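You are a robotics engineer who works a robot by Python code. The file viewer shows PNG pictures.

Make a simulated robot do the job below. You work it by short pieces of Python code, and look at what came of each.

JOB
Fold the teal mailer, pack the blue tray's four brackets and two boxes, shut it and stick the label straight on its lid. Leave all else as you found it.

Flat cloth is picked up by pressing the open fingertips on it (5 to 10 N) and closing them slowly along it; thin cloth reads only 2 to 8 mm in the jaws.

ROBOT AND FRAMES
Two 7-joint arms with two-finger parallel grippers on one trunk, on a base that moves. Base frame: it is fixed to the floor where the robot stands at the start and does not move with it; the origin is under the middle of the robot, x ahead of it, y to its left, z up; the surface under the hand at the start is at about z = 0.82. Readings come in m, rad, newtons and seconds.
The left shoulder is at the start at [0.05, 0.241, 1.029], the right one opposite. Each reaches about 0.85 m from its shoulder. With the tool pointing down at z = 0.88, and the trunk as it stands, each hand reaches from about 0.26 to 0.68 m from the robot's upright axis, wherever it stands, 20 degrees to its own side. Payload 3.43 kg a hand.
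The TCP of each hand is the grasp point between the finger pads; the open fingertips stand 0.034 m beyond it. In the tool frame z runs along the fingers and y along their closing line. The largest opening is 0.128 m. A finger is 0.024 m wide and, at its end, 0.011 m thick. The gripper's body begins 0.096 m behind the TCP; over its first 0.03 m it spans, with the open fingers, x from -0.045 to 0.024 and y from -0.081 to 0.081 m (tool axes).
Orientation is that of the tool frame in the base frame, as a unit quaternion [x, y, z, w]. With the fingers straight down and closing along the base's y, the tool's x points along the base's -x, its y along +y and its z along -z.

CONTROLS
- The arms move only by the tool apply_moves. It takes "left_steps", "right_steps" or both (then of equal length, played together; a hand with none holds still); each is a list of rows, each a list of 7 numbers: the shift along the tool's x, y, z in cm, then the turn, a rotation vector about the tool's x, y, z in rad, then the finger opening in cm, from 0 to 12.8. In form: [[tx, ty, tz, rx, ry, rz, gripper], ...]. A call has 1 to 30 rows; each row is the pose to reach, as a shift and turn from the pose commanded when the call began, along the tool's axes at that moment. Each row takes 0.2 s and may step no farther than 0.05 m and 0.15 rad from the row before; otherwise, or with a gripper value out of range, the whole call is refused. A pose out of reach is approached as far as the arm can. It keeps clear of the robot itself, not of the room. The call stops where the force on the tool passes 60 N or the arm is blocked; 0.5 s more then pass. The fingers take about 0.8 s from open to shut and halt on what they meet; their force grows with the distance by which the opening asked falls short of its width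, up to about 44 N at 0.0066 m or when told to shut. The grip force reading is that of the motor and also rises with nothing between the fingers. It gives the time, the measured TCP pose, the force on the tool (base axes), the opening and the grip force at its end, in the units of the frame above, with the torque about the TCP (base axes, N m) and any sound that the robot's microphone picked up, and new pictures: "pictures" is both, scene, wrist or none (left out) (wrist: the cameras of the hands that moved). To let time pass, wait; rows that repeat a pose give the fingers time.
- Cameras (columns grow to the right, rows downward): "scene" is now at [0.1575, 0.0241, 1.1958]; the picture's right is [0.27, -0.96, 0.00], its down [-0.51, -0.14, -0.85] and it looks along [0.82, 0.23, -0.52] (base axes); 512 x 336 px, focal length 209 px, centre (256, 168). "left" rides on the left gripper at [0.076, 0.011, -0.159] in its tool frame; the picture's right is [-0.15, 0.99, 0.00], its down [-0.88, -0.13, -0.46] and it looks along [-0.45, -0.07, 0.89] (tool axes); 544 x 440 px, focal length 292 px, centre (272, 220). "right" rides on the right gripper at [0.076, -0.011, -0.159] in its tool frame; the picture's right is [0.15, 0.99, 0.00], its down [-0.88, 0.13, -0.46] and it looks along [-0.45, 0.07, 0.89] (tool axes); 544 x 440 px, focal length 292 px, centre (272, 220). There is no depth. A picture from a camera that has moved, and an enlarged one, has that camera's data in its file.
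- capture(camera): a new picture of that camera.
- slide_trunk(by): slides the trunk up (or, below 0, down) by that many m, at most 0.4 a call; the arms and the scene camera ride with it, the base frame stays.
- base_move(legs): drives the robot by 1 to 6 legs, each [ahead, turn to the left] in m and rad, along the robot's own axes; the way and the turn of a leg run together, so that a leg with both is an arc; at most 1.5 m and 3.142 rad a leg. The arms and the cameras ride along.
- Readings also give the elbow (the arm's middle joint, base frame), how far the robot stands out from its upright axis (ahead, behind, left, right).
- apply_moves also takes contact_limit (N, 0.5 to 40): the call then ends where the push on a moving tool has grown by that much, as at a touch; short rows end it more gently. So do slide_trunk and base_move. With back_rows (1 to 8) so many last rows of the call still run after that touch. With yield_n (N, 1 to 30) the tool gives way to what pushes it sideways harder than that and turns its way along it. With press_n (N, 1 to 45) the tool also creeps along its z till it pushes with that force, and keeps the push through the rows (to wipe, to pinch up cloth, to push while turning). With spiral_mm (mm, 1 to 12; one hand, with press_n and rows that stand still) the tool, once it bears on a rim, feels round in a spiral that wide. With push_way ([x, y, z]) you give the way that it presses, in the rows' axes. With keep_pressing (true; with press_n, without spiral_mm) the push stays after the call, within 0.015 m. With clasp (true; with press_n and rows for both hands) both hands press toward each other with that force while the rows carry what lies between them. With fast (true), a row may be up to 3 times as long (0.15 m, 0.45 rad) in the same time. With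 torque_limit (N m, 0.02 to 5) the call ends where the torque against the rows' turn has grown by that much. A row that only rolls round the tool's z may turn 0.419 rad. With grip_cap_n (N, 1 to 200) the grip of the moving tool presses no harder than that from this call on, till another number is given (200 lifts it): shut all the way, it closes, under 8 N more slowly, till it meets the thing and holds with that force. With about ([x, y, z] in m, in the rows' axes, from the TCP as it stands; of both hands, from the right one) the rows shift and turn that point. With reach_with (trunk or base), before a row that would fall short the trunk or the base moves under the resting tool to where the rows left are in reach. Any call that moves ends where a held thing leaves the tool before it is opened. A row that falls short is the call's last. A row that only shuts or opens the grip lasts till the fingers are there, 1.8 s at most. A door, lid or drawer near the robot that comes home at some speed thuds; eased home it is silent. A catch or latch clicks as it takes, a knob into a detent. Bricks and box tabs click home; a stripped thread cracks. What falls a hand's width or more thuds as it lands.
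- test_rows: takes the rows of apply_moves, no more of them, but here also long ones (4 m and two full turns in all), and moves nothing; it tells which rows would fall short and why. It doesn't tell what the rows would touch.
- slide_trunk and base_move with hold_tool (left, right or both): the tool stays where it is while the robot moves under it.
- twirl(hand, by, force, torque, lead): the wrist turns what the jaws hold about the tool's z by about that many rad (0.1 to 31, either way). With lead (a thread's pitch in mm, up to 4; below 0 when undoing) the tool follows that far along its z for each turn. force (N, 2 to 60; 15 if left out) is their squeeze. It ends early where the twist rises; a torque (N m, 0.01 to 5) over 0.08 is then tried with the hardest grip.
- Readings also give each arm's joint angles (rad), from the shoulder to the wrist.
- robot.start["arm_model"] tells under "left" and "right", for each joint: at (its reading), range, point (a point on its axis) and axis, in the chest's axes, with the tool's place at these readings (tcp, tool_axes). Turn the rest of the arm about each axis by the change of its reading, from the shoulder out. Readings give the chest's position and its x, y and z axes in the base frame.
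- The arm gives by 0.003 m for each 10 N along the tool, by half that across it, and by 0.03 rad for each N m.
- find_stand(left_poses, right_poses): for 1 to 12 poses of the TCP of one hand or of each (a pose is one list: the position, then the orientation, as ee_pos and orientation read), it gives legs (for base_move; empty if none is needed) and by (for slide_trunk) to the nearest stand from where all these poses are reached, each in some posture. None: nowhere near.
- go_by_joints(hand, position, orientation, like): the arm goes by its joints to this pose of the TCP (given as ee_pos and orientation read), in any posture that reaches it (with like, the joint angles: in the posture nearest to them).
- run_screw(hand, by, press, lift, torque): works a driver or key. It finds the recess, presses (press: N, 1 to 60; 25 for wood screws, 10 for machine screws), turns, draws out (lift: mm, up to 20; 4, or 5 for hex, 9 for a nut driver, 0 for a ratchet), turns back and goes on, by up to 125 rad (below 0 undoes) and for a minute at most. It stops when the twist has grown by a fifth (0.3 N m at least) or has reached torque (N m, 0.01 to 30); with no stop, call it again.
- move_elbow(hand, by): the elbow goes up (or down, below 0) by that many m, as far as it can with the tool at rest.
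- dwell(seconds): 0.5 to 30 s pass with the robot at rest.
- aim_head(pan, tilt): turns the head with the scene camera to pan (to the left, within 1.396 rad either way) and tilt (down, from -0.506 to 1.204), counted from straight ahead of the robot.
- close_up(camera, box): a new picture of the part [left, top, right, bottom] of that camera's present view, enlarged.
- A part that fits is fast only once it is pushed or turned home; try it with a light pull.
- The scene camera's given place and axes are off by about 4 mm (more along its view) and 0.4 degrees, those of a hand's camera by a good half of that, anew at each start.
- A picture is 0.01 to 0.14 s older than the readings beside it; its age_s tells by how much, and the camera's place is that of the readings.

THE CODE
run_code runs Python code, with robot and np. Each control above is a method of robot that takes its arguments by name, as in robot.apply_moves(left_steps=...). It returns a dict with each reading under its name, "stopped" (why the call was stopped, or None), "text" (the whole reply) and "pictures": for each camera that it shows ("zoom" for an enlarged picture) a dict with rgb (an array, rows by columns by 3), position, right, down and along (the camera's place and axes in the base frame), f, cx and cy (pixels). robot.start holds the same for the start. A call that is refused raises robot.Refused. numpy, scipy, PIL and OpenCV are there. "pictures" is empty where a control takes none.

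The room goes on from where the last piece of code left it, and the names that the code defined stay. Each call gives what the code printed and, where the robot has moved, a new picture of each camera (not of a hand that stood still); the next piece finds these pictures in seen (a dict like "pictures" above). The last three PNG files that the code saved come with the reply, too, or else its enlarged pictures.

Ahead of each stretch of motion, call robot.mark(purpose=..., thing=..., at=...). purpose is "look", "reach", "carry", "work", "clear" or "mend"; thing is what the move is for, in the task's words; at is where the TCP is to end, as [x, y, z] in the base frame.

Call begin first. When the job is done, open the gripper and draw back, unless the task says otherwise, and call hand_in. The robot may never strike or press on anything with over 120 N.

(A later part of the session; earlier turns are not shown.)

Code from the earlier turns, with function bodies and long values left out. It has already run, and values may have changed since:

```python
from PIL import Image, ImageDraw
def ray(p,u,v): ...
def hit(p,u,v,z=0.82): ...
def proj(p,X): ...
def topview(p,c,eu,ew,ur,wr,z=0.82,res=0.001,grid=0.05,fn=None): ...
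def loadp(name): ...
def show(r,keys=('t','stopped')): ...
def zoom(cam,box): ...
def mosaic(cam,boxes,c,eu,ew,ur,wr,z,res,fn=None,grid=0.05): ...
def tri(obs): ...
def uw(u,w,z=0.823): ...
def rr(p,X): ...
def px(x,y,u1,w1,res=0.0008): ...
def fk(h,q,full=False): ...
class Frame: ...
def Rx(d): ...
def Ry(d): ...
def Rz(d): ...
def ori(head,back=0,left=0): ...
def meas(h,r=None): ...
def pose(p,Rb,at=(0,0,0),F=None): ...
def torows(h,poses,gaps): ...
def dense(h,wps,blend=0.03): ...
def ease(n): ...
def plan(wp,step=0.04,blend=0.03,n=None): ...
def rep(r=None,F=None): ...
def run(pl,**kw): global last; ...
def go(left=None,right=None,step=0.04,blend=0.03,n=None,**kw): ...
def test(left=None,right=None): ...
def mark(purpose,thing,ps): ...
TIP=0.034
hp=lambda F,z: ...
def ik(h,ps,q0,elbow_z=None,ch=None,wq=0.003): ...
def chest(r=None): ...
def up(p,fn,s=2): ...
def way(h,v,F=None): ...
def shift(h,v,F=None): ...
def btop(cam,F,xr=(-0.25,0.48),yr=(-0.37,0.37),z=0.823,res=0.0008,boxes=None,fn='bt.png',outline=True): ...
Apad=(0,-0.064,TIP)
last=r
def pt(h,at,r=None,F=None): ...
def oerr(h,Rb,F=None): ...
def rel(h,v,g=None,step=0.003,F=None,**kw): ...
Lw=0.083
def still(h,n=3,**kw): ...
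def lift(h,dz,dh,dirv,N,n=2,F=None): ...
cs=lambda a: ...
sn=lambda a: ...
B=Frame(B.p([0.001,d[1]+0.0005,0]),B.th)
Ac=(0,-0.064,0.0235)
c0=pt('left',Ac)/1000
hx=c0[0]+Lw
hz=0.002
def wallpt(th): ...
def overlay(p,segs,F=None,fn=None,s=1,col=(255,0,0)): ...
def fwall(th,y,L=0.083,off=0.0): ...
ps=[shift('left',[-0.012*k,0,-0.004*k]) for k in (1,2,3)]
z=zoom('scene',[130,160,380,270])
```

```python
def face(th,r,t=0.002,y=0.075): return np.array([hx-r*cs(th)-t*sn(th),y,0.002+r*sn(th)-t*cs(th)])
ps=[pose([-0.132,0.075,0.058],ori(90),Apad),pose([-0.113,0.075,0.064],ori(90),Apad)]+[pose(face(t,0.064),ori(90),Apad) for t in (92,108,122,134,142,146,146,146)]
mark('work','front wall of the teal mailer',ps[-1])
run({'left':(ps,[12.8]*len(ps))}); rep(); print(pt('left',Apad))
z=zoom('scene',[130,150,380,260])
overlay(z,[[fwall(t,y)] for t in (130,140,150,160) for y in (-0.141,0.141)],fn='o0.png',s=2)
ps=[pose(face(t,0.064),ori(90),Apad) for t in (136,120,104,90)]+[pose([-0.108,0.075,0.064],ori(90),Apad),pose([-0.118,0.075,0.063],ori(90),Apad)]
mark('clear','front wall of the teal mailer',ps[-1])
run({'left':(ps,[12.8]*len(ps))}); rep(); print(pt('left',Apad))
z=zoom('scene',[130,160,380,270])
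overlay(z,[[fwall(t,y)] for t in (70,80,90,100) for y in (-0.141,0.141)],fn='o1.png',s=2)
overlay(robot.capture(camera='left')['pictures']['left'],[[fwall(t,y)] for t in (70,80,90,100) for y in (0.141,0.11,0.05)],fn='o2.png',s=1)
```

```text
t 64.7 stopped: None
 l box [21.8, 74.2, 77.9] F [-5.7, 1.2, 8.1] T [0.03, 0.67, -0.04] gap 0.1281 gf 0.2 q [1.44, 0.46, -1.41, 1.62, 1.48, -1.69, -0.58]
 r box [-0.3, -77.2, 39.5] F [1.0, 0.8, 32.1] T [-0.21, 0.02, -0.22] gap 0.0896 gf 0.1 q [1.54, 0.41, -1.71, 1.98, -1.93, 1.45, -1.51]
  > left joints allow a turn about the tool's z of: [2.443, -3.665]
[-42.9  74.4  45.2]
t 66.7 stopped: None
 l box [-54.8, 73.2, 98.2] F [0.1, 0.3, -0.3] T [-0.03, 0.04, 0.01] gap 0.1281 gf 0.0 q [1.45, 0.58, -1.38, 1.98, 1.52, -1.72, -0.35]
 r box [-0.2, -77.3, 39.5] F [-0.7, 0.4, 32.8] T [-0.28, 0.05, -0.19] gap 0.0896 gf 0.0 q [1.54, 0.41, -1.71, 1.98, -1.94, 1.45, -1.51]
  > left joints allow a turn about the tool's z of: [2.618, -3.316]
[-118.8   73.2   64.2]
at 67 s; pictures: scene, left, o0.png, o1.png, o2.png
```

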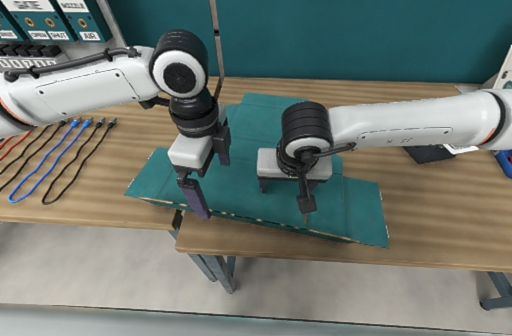

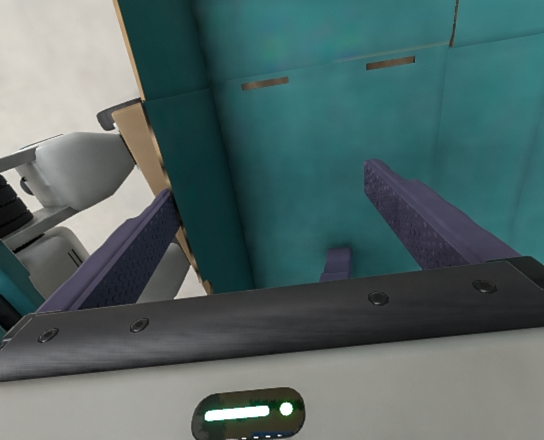

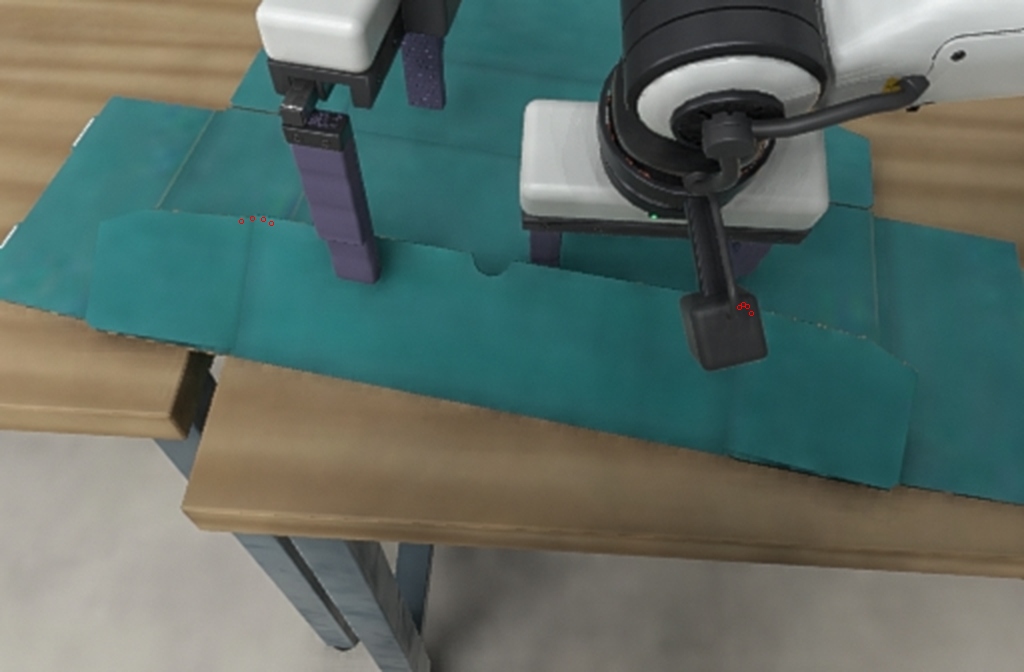

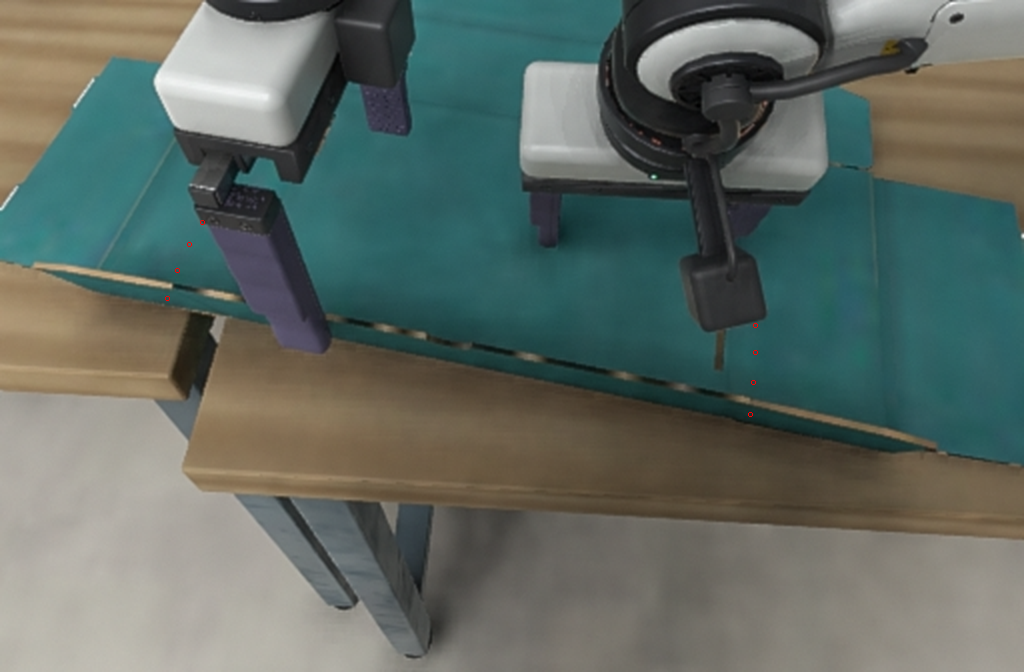

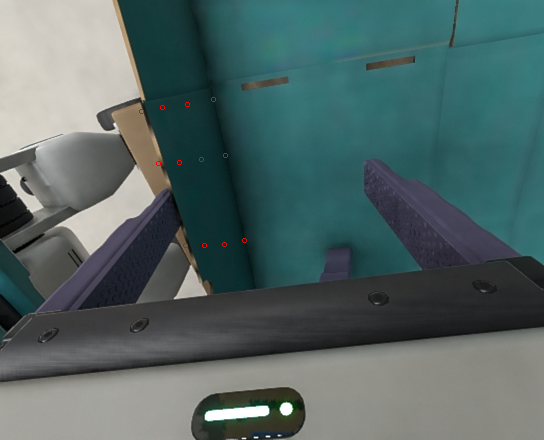

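```python
ps=[pose([-0.105,0.075,0.065],ori(90),Apad)]+[pose(face(t,0.066),ori(90),Apad) for t in (96,112,124,131,131)]
mark('work','front wall of the teal mailer',ps[-1])
run({'left':(ps,[12.8]*len(ps))})
def wallM():
    c=pt('left',Apad)/1000; F=B.iv(last['left_force']); T=B.iv(last['left_torque']); p=B.inv(last['left_ee_pos'])
    r=p-np.array([hx,p[1],0.002]); M=(T+np.cross(r,F))[1]
    print(last['t'],'ang',round(np.degrees(np.arctan2(c[2]-0.002,hx-c[0]))+2,1),'F',F.round(1),'M',round(M,3),'M2',round((c[2]-0.002)*F[0]-(c[0]-hx)*F[2],3))
wallM()
for s in (1,2,3):
    last=robot.dwell(seconds=s); wallM()
ps=[pose(face(t,0.066),ori(90),Apad) for t in (136,140,144,148,148,148)]
run({'left':(ps[:2]+[ps[1]]*2,[12.8]*4)}); wallM()
run({'left':(ps[2:],[12.8]*4)}); wallM()
last=robot.dwell(seconds=2); wallM()
```

```text
68.1 ang 131.0 F [-1.9 -0.5  2.5] M -0.272 M2 -0.21
69.1 ang 130.5 F [-1.8 -0.1  2.3] M -0.251 M2 -0.195
71.1 ang 130.7 F [-1.1  0.4  2.2] M -0.16 M2 -0.15
74.1 ang 130.7 F [-1.2  0.4  1.9] M -0.142 M2 -0.144
74.9 ang 138.9 F [-3.6 -1.7  2.6] M -0.21 M2 -0.29
75.9 ang 143.8 F [-4.1 -1.   8.8] M -0.613 M2 -0.629
78.0 ang 144.5 F [-4.4 -0.8  7.4] M -0.529 M2 -0.57
at 78 s; pictures: scene, left
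```

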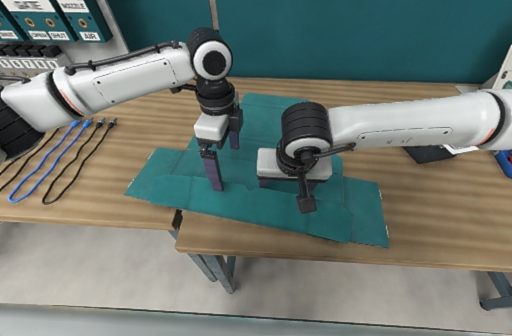

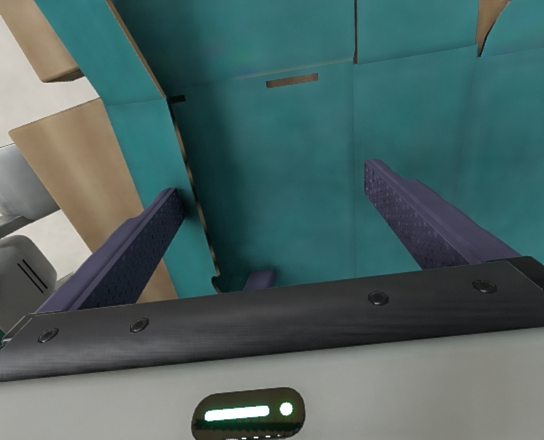

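```python
ps=[pose(face(t,0.066),ori(90),Apad) for t in (136,120,104,90)]+[pose([-0.108,0.075,0.066],ori(90),Apad),pose([-0.116,0.075,0.068],ori(90),Apad)]
mark('clear','front wall of the teal mailer',ps[-1])
run({'left':(ps,[12.8]*len(ps))}); rep(); print(pt('left',Apad))
z=zoom('scene',[130,160,380,270])
overlay(z,[[fwall(t,y)] for t in (80,90,100,110) for y in (-0.141,0.141)],fn='o1.png',s=2)
overlay(robot.capture(camera='left')['pictures']['left'],[[fwall(t,y)] for t in (80,90,100,110) for y in (0.141,0.11,0.05)],fn='o2.png',s=1)
```

```text
t 79.5 stopped: None
 l box [-53.2, 75.5, 101.3] F [-0.3, -0.2, -0.1] T [0.0, 0.0, -0.03] gap 0.1281 gf 0.0 q [1.46, 0.58, -1.38, 1.97, 1.54, -1.73, -0.35]
 r box [-0.1, -77.2, 39.5] F [-0.9, 0.6, 32.7] T [-0.25, 0.06, -0.21] gap 0.0897 gf 0.0 q [1.54, 0.41, -1.71, 1.98, -1.93, 1.45, -1.51]
  > left joints allow a turn about the tool's z of: [2.618, -3.316]
[-117.    75.4   67.1]
at 79 s; pictures: scene, left, o1.png, o2.png
```

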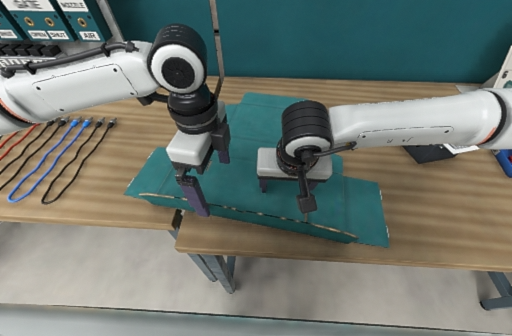

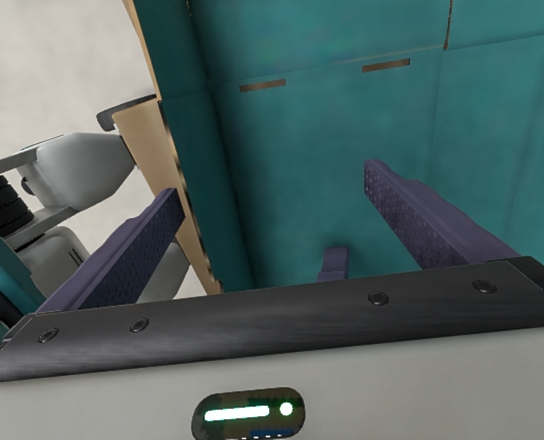

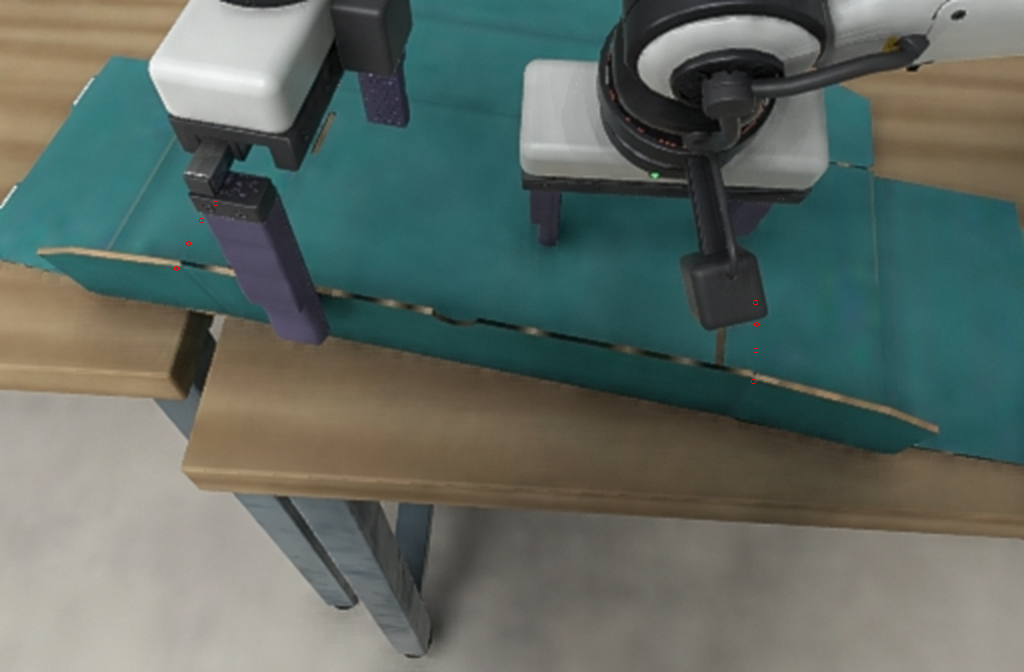

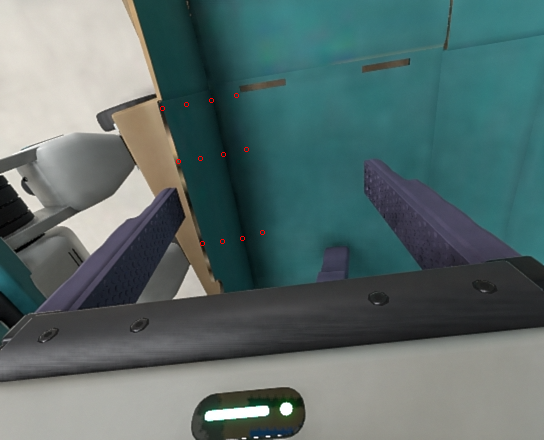

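```python
oE=ori(180,left=2.5); Opad=(0,0.064,TIP)
XE=0.128
tg=pose([XE,0.234,0.004],oE,Opad)
mark('reach','left back ear of the teal mailer',tg)
w=[(pose([-0.052,0.085,0.145],ori(95)),12.8),(pose([0.03,0.15,0.13],ori(150)),12.8),(pose([XE,0.238,0.04],oE,Opad),12.8),(tg,12.8)]
test(left=w)
go(left=w,step=0.04,blend=0.025)
print(pt('left',Opad),oerr('left',oE))
btop('left',B,xr=(-0.12,0.2),yr=(0.0,0.36),res=0.0004,fn='bL.png')
```

```text
every row is in reach
t 83.0 stopped: None
 l box [128.8, 172.2, 40.6] F [0.4, 1.3, -0.4] T [-0.01, -0.04, -0.01] gap 0.1281 gf 0.0 q [1.43, 0.42, -1.44, 1.06, 1.46, -1.55, 0.48]
 r box [-0.1, -77.2, 39.5] F [-0.6, -0.6, 32.7] T [-0.24, 0.05, -0.21] gap 0.0897 gf 0.1 q [1.54, 0.41, -1.71, 1.98, -1.94, 1.45, -1.51]
  > left joints allow a turn about the tool's z of: [3.491, -2.443]
[128.5 234.6   3.7] [-0.11 -0.01  0.26]
at 83 s; pictures: scene, left, bL.png
```

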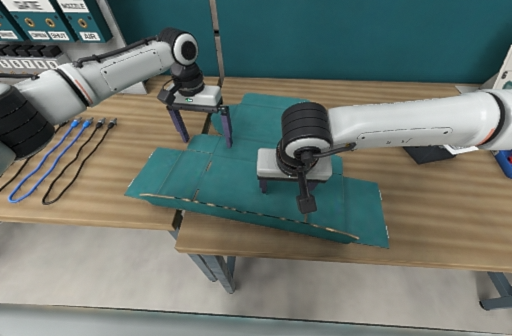

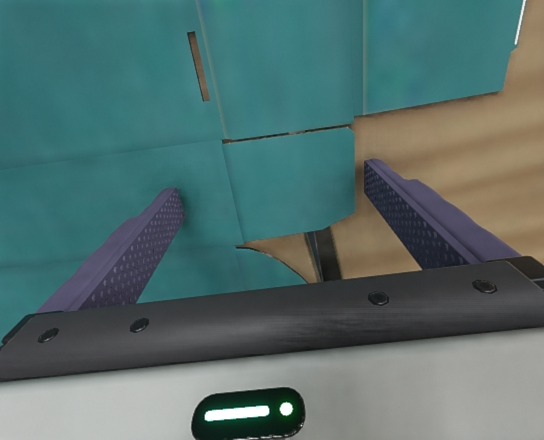

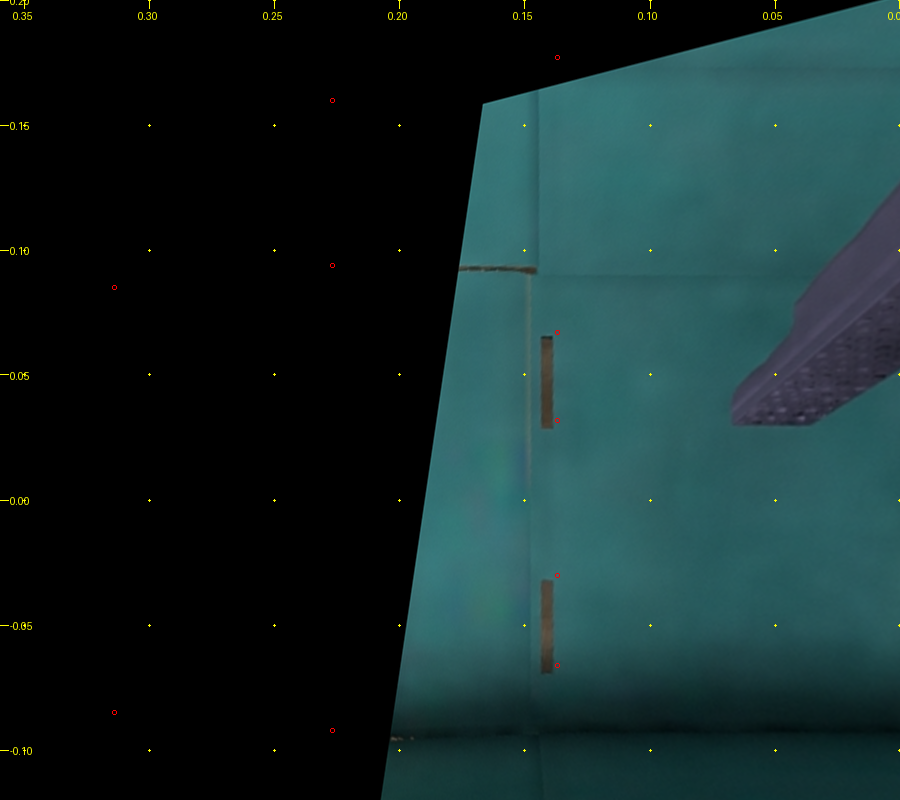

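```python
def cap(cam):
    p=robot.capture(camera=cam)['pictures'][cam]; seen[cam]=p; return p
cap('left'); btop('left',B,xr=(0.0,0.22),yr=(0.05,0.36),res=0.0004,fn='bL.png')
rel('left',[0,-0.001,-0.008],step=0.002,contact_limit=2); print(pt('left',Opad))
rel('left',[0,-0.012,0.0],step=0.002,contact_limit=4); print(pt('left',Opad))
Le=0.086
mark('work','left back ear of the teal mailer',shift('left',[0,-0.025,0.06]))
angs=[0,0,0,0,0,1.5,4,7,10,12]
ps=[shift('left',[0,-Le*(1-cs(a)),Le*sn(a)]) for a in angs]
run({'left':(ps,[12.8]*len(ps))},press_n=7,push_way=way('left',[0,-1,0]),keep_pressing=True); rep(); print(pt('left',Opad),oerr('left',oE))
z=zoom('left',[320,120,420,200])
```

```text
t 84.4 stopped: stopped in row 4 (left hand): the force on the tool changed by as much as was asked; the commanded pose now lies on the row's line, as far along as the tool got
 l box [128.7, 171.6, 37.2] F [-0.4, 0.2, -1.0] T [-0.04, 0.0, 0.01] gap 0.1281 gf 0.1 q [1.42, 0.42, -1.44, 1.07, 1.45, -1.54, 0.48]
 r box [-0.1, -77.2, 39.5] F [-1.2, 0.2, 33.6] T [-0.28, 0.03, -0.16] gap 0.0897 gf 0.0 q [1.54, 0.41, -1.71, 1.98, -1.94, 1.45, -1.51]
  > left joints allow a turn about the tool's z of: [3.491, -2.443]
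  > stopped in row 4 (left hand): the force on the tool changed by as much as was asked; the commanded pose now lies on the row's line, as far along as the tool got
[128.8 234.    0.4]
t 86.1 stopped: stopped in row 6 (left hand): the force on the tool changed by as much as was asked; the commanded pose now lies on the row's line, as far along as the tool got
 l box [129.5, 166.7, 37.8] F [0.3, 1.1, 0.3] T [0.01, 0.01, -0.01] gap 0.1281 gf 0.1 q [1.42, 0.41, -1.44, 1.07, 1.45, -1.55, 0.5]
 r box [-0.1, -77.2, 39.5] F [-1.0, -0.0, 33.5] T [-0.25, 0.03, -0.19] gap 0.0897 gf 0.0 q [1.54, 0.41, -1.71, 1.98, -1.94, 1.45, -1.51]
  > left joints allow a turn about the tool's z of: [3.491, -2.443]
  > stopped in row 6 (left hand): the force on the tool changed by as much as was asked; the commanded pose now lies on the row's line, as far along as the tool got
[129.6 229.2   1. ]
t 88.6 stopped: None
 l box [128.2, 164.7, 55.2] F [-1.4, 5.1, 0.3] T [0.21, 0.07, 0.09] gap 0.1281 gf 0.0 q [1.44, 0.4, -1.42, 1.08, 1.45, -1.58, 0.51]
 r box [-0.1, -77.2, 39.5] F [0.1, 0.9, 33.5] T [-0.29, 0.06, -0.17] gap 0.0897 gf 0.1 q [1.54, 0.41, -1.71, 1.98, -1.94, 1.45, -1.51]
  > left joints allow a turn about the tool's z of: [3.491, -2.443]
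[127.9 227.5  19.1] [ 0.61 -0.05  0.29]
at 89 s; pictures: scene, left, bL.png
```

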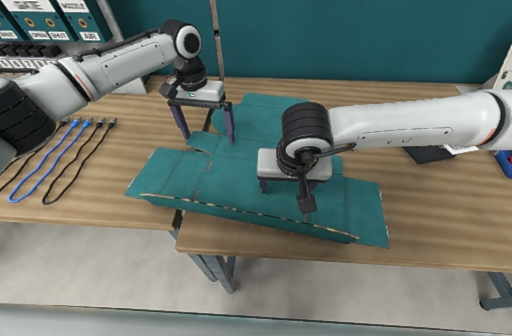

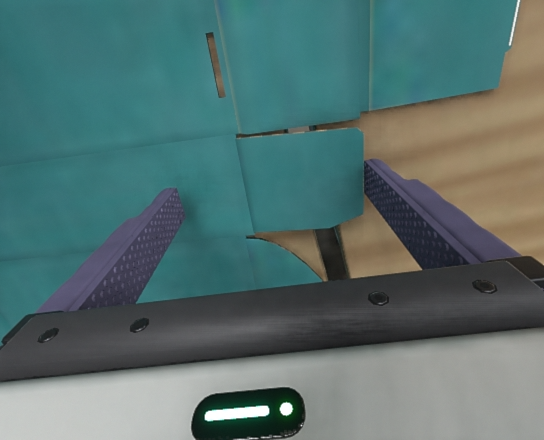

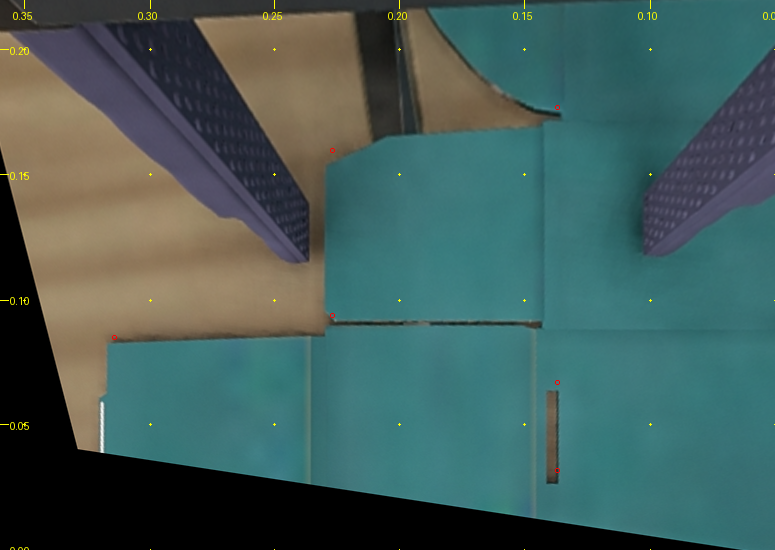

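```python
a0=12
angs=[16,21,26,31,36,41,46,50]
ps=[shift('left',[0,-Le*(cs(a0)-cs(a)),Le*(sn(a)-sn(a0))]) for a in angs]
run({'left':(ps,[12.8]*len(ps))},press_n=5.5,push_way=way('left',[0,-1,0]),keep_pressing=True); rep(); print(pt('left',Opad),oerr('left',oE))
z=zoom('scene',[150,90,270,170])
```

```text
t 90.8 stopped: None
 l box [128.1, 131.3, 103.6] F [-0.3, -0.9, 0.4] T [-0.02, 0.02, 0.01] gap 0.1281 gf 0.0 q [1.51, 0.35, -1.38, 1.08, 1.48, -1.67, 0.57]
 r box [-0.1, -77.2, 39.5] F [-0.5, -1.3, 32.6] T [-0.27, 0.02, -0.2] gap 0.0897 gf 0.1 q [1.54, 0.41, -1.71, 1.98, -1.94, 1.45, -1.51]
  > left joints allow a turn about the tool's z of: [3.491, -2.443]
[128.  193.7  66.8] [-0.05 -0.23  0.26]
at 91 s; pictures: scene, left, 129_zoom.png
```

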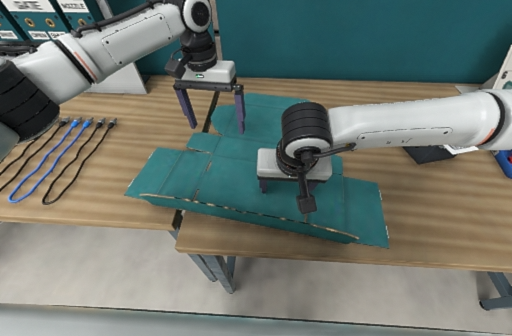

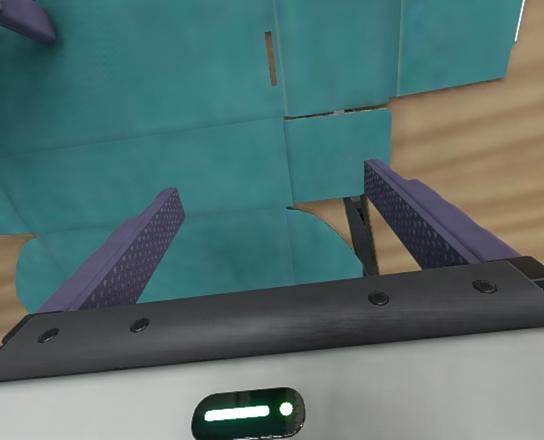

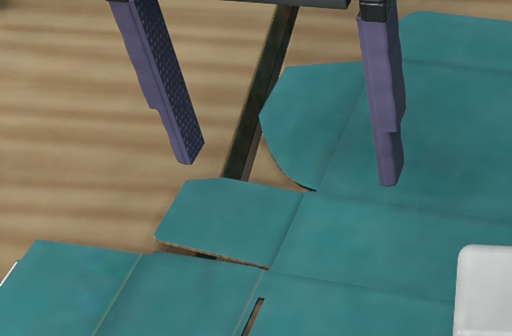

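```python
B=Frame(B.p([-0.0005,0.001,0]),B.th)
def bear(al,a,b,th=0,s=1):
    # back ear: al ear fold, th wall angle; a along ear, b along wall height
    n=a*sn(al)
    return [0.0915+b*cs(th)-n*sn(th), s*(0.1412+a*cs(al)), 0.003+b*sn(th)+n*cs(th)]
z=zoom('scene',[175,125,235,165])
overlay(z,[[bear(t,0.086,0.002)] for t in (0,5,10,15,20)]+[[bear(0,0,0.002)],[[0.089,0.2285,0.003]]],fn='o1.png',s=2)
z=zoom('left',[270,80,430,220])
overlay(z,[[bear(t,0.086,0.002)] for t in (0,5,10,15,20)]+[[bear(0,0,0.002)],[[0.089,0.2285,0.003]]],fn='o2.png',s=2)
```

```text
at 91 s; pictures: o1.png, o2.png
```

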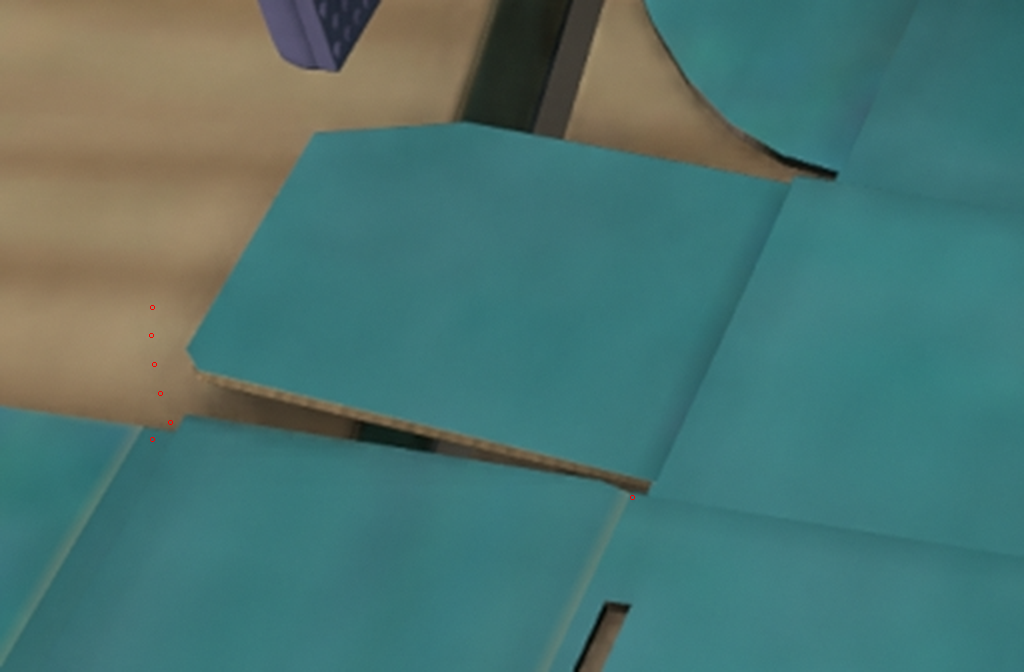

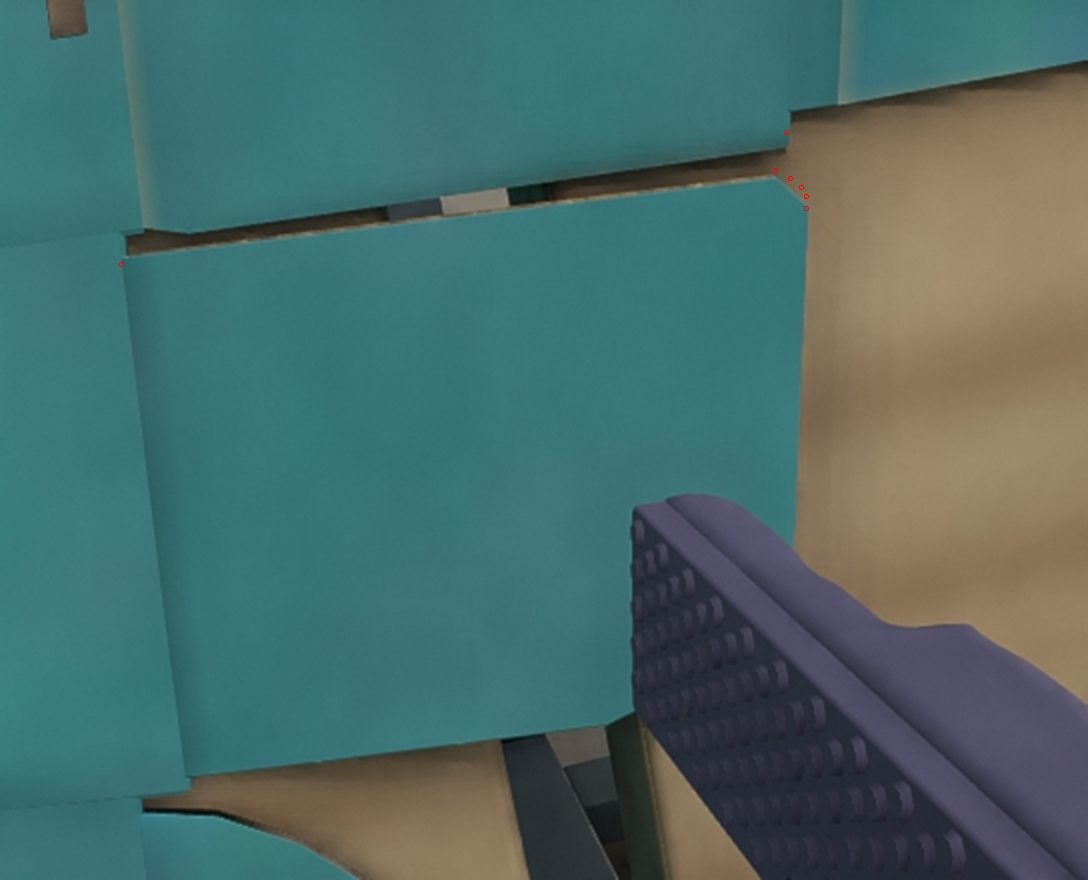

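```python
g=6.0; Op=(0,g/200,TIP); Oc=(0,g/200,TIP-0.0075)
o10=ori(180,left=10)
tg=pose([XE,0.231,0.003],o10,Op)
mark('reach','left back ear of the teal mailer',tg)
go(left=[(pose([XE,0.232,0.035],o10,Op),g),(pose([XE,0.234,0.012],o10,Op),g),(tg,g)],step=0.02,blend=0.008)
print(pt('left',Op),pt('left',Oc))
hy=0.1412
def earpt(al,r=Le,t=0.002): return np.array([XE,hy+r*cs(al)+t*sn(al),0.002+r*sn(al)-t*cs(al)])
ps=[]
for al in (7,7,11,17,25,34,44,54):
    ps.append(pose(earpt(al)+np.array([0,-0.0018,0]),ori(180,left=10*max(0,min(1,(54-al)/40))),Oc))
ps+=[pose([XE,hy+y,0.062],ori(180),Op) for y in (0.034,0.018)]
ps+=[pose(earpt(al,0.064),ori(180),Op) for al in (90,106,120,132,140,140,140)]
mark('work','left back ear of the teal mailer',ps[-1])
run({'left':(ps,[g]*len(ps))}); rep(); print(pt('left',Op))
z=zoom('scene',[170,90,290,170])
```

```text
t 92.6 stopped: None
 l box [130.3, 207.3, 42.5] F [0.1, 0.2, -0.1] T [0.0, 0.01, 0.01] gap 0.0593 gf 0.0 q [1.37, 0.49, -1.32, 0.99, 1.5, -1.56, 0.31]
 r box [0.4, -78.2, 39.5] F [-0.1, -0.1, 33.2] T [-0.25, 0.03, -0.2] gap 0.0897 gf 0.1 q [1.54, 0.41, -1.71, 1.98, -1.94, 1.45, -1.51]
  > left joints allow a turn about the tool's z of: [3.316, -2.618]
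[130.2 231.    3.9] [130.2 232.3  11.3]
t 96.1 stopped: None
 l box [127.6, 63.5, 78.2] F [-1.4, 0.6, -0.2] T [0.02, -0.02, 0.01] gap 0.0596 gf 0.3 q [1.47, 0.18, -1.4, 1.03, 1.41, -1.65, 0.67]
 r box [0.3, -78.3, 39.5] F [-0.3, -0.7, 33.9] T [-0.31, 0.06, -0.21] gap 0.0897 gf 0.1 q [1.53, 0.41, -1.72, 1.98, -1.94, 1.44, -1.51]
  > left joints allow a turn about the tool's z of: [3.665, -2.269]
[127.5  93.6  44.3]
at 96 s; pictures: scene, left, 135_zoom.png
```

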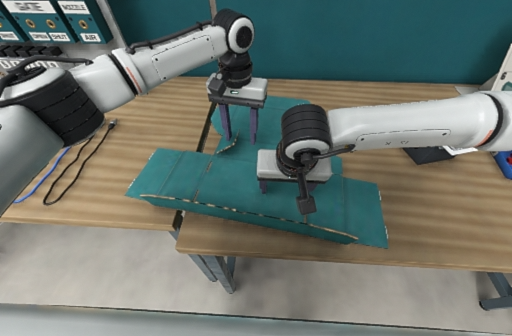

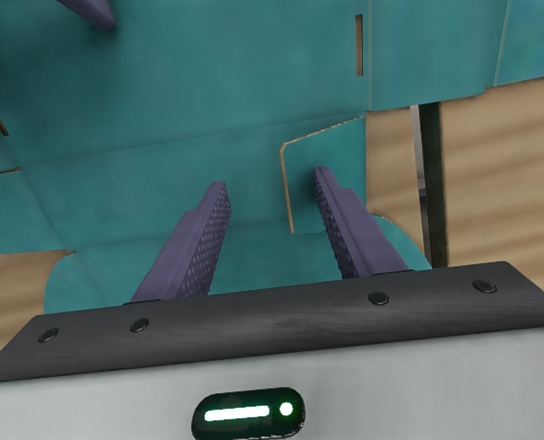

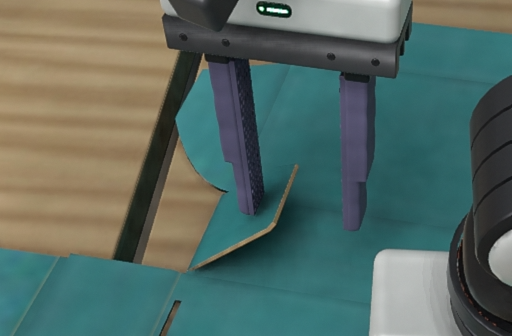

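```python
ps=[pose(earpt(al,0.064),ori(180),Op) for al in (144,148,152,152,152)]
run({'left':(ps,[g]*len(ps))},contact_limit=5); rep(); print(pt('left',Op))
last=robot.dwell(seconds=2); print(B.iv(last['left_force']).round(2),B.iv(last['left_torque']).round(3))
ps=[pose(earpt(al,0.064),ori(180),Op) for al in (140,124,108,92,80,72)]
run({'left':(ps,[g]*len(ps))}); rep(); print(pt('left',Op))
z=zoom('scene',[175,105,265,165])
overlay(z,[[bear(t,0.083,0.002)] for t in (70,80,90,100)]+[[bear(0,0,0.002)]],fn='o1.png',s=2)
z=zoom('left',[200,70,400,240])
overlay(z,[[bear(t,0.083,0.002)] for t in (70,80,90,100)]+[[bear(0,0,0.002)]],fn='o2.png',s=1)
```

```text
t 97.8 stopped: None
 l box [128.3, 56.5, 67.8] F [0.3, 0.1, 1.7] T [0.01, 0.01, -0.01] gap 0.0596 gf 0.0 q [1.45, 0.16, -1.41, 1.02, 1.4, -1.64, 0.67]
 r box [0.3, -78.3, 39.5] F [-0.7, 0.0, 32.9] T [-0.22, 0.03, -0.16] gap 0.0897 gf 0.1 q [1.53, 0.41, -1.72, 1.98, -1.94, 1.44, -1.51]
  > left joints allow a turn about the tool's z of: [3.665, -2.269]
[128.2  86.5  33.9]
[ 0.36 -0.02  0.6 ] [ 0.014 -0.003  0.03 ]
t 101.5 stopped: None
 l box [127.9, 134.1, 96.3] F [0.1, 0.4, -0.1] T [0.01, 0.02, -0.02] gap 0.0596 gf 0.1 q [1.5, 0.33, -1.39, 1.08, 1.44, -1.68, 0.56]
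 r box [0.4, -78.2, 39.5] F [-0.8, 0.6, 33.8] T [-0.31, 0.06, -0.23] gap 0.0897 gf 0.0 q [1.54, 0.41, -1.72, 1.98, -1.94, 1.45, -1.51]
  > left joints allow a turn about the tool's z of: [3.491, -2.443]
[128.  164.1  62.3]
at 101 s; pictures: scene, left, o1.png, o2.png
```

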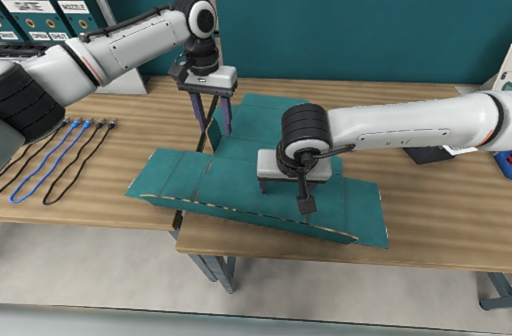

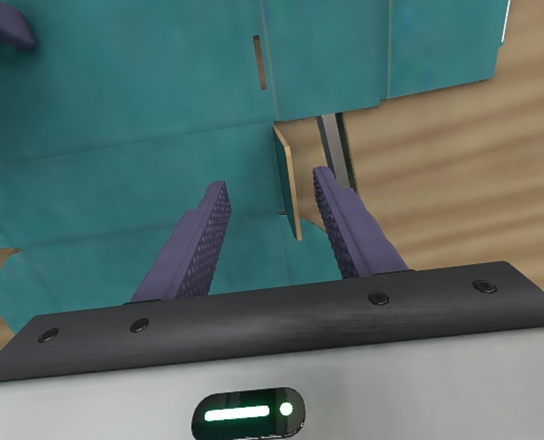

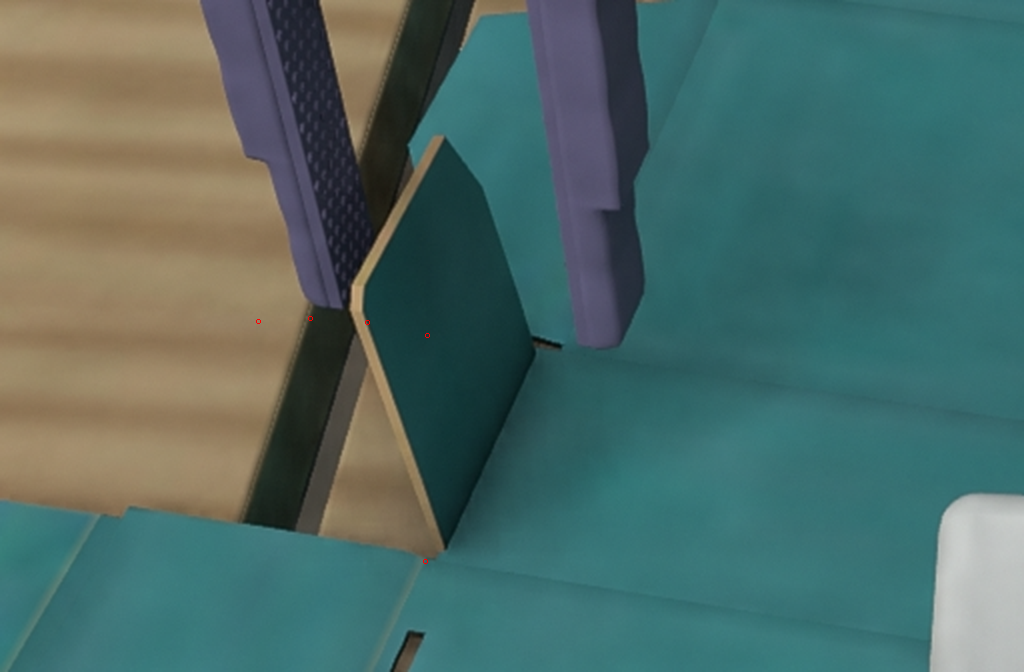

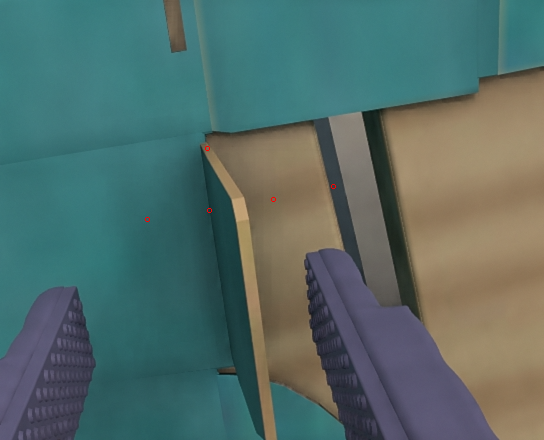

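```python
Hb=np.array([0.0915,0.1422,0.002])
rr0=np.array([0.037,0,0.057])
def handle(th,tilt,dr=0.0):
    v=Ry(-th)@rr0; v=v*(1+dr/np.linalg.norm(v))
    return pose(Hb+v,ori(180,back=tilt))
tg=handle(0,-8)
mark('reach','left back ear of the teal mailer',tg)
go(left=[(tg,2.2)],step=0.02)
run({'left':([tg]*2,[0,0])},grip_cap_n=14); rep()
ps=[handle(t,t-8,-0.001) for t in (2,5,9,14,20,26,31,36,36)]
mark('work','back wall of the teal mailer',ps[-1])
run({'left':(ps,[0]*len(ps))}); rep()
```

```text
t 102.4 stopped: None
 l box [129.3, 142.8, 58.8] F [-0.8, -0.1, 0.4] T [-0.0, -0.01, -0.02] gap 0.0218 gf 0.0 q [1.46, 0.22, -1.41, 0.8, 1.46, -1.72, 0.41]
 r box [0.4, -78.2, 39.5] F [-0.8, 0.2, 32.9] T [-0.32, 0.06, -0.23] gap 0.0897 gf 0.1 q [1.54, 0.41, -1.72, 1.98, -1.94, 1.45, -1.51]
  > left joints allow a turn about the tool's z of: [3.316, -2.618]
t 104.6 stopped: None
 l box [128.0, 140.5, 59.2] F [-2.2, -1.7, 1.2] T [-0.14, -0.04, 0.04] gap 0.0021 gf 14.6 q [1.46, 0.22, -1.41, 0.8, 1.46, -1.72, 0.42]
 r box [0.3, -78.3, 39.5] F [0.9, 0.1, 32.5] T [-0.27, 0.06, -0.16] gap 0.0897 gf 0.1 q [1.53, 0.41, -1.72, 1.98, -1.94, 1.45, -1.51]
  > left joints allow a turn about the tool's z of: [3.316, -2.618]
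t 106.6 stopped: None
 l box [91.0, 142.3, 69.0] F [2.6, -2.7, 3.3] T [-0.17, 0.19, -0.09] gap 0.0024 gf 15.5 q [1.36, 0.73, -1.44, 1.86, 1.02, -1.33, 1.0]
 r box [0.4, -78.2, 39.5] F [-2.0, -0.2, 30.4] T [-0.32, 0.08, -0.16] gap 0.0897 gf 0.0 q [1.54, 0.41, -1.71, 1.98, -1.94, 1.45, -1.52]
  > left joints allow a turn about the tool's z of: [4.189, -3.142]
at 107 s; pictures: scene, left
```

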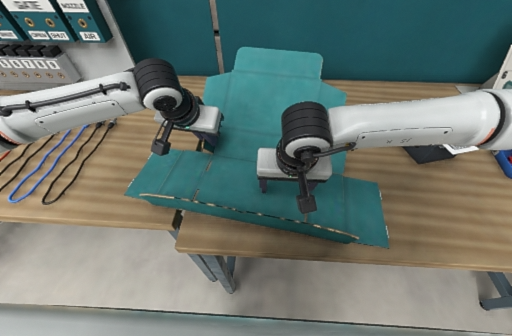

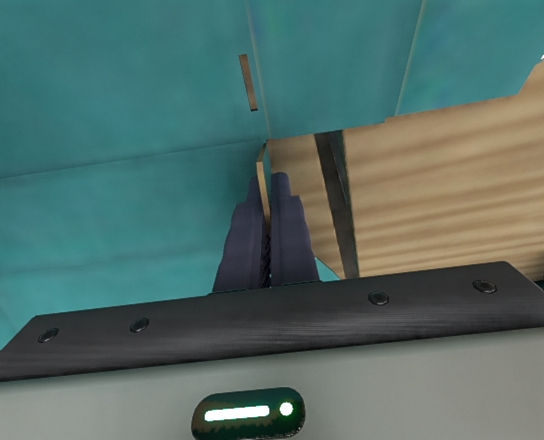

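```python
Hb[1]=0.1412
ps=[handle(t,28,-0.0005) for t in (40,47,55,63,70,75,75)]
mark('work','back wall of the teal mailer',handle(90,28))
run({'left':(ps,[0]*len(ps))},grip_cap_n=10); rep()
def lidpts(th,lam=None):
    lam=th if lam is None else lam
    h=np.array([0.0915,0,0.003]); t=h+0.084*np.array([cs(th),0,sn(th)]); d=np.array([cs(lam),0,sn(lam)])
    Y=np.array([0,1,0])
    return [[t+0.137*Y,t-0.137*Y],[t+0.178*d+0.131*Y,t+0.178*d-0.131*Y],[t+0.257*d+0.11*Y,t+0.257*d-0.11*Y]]
p=cap('scene')
overlay(p,[[s[0]] for t in (50,60,70,80) for s in lidpts(t)[2:]]+[[s[1]] for t in (50,60,70,80) for s in lidpts(t)[2:]],fn='o1.png',s=2)
```

```text
t 108.3 stopped: None
 l box [50.9, 144.0, 56.9] F [6.3, 3.7, 9.7] T [-0.05, -0.16, 0.31] gap 0.0032 gf 11.7 q [1.31, 0.81, -1.45, 2.03, 0.94, -1.35, 1.11]
 r box [-0.8, -78.1, 38.7] F [-4.0, -0.9, 31.6] T [-0.3, 0.12, 0.42] gap 0.0899 gf 0.0 q [1.54, 0.41, -1.71, 1.99, -1.93, 1.44, -1.54]
  > left joints allow a turn about the tool's z of: [4.538, -3.142]
at 108 s; pictures: scene, left, o1.png
```

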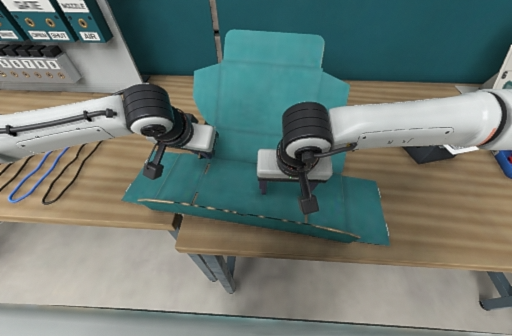

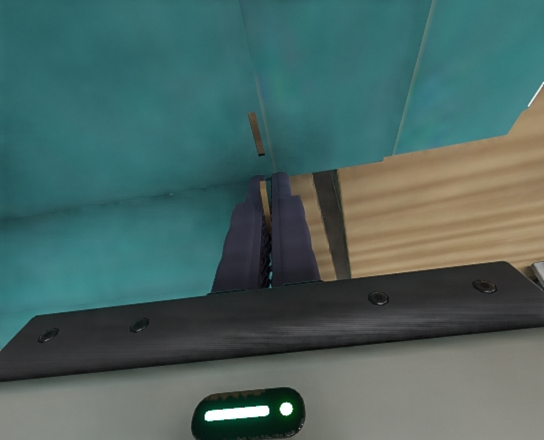

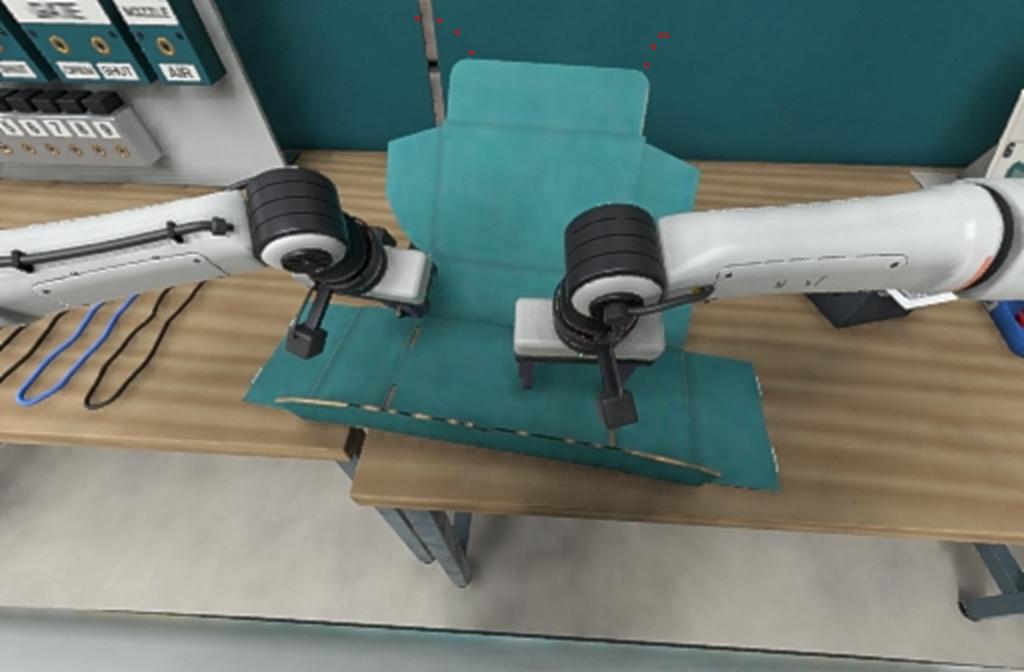

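```python
last=robot.dwell(seconds=0.5); rep()
p=zoom('scene',[170,20,380,180])
overlay(p,[s for t in (45,) for s in lidpts(t)]+[lidpts(60)[0],lidpts(75)[0],[[0.0915,0.14,0.003],[0.0915,-0.14,0.003]]],fn='o1.png',s=2)
p=cap('left')
overlay(p,[lidpts(t)[0] for t in (45,60,75)]+[[[0.0915,0.14,0.003],[0.0915,-0.14,0.003]],[[0.032,0.137,0.003]],[[0.067,0.137,0.003]]],fn='o2.png',s=2)
p=cap('right')
overlay(p,[lidpts(t)[0] for t in (45,60,75)]+[[[0.0915,0.14,0.003],[0.0915,-0.14,0.003]],[[-0.03,-0.137,0.003]],[[-0.066,-0.137,0.003]]],fn='o3.png',s=2)
```

```text
t 108.8 stopped: None
 l box [50.7, 143.9, 56.8] F [5.4, 4.0, 8.2] T [-0.01, -0.15, 0.23] gap 0.0027 gf 10.5 q [1.31, 0.8, -1.45, 2.03, 0.94, -1.35, 1.1]
 r box [-0.8, -78.1, 38.7] F [-3.2, -0.5, 30.2] T [-0.29, 0.14, 0.41] gap 0.0899 gf 0.0 q [1.54, 0.41, -1.71, 1.99, -1.93, 1.44, -1.53]
at 109 s; pictures: scene, o1.png, o2.png, o3.png
```

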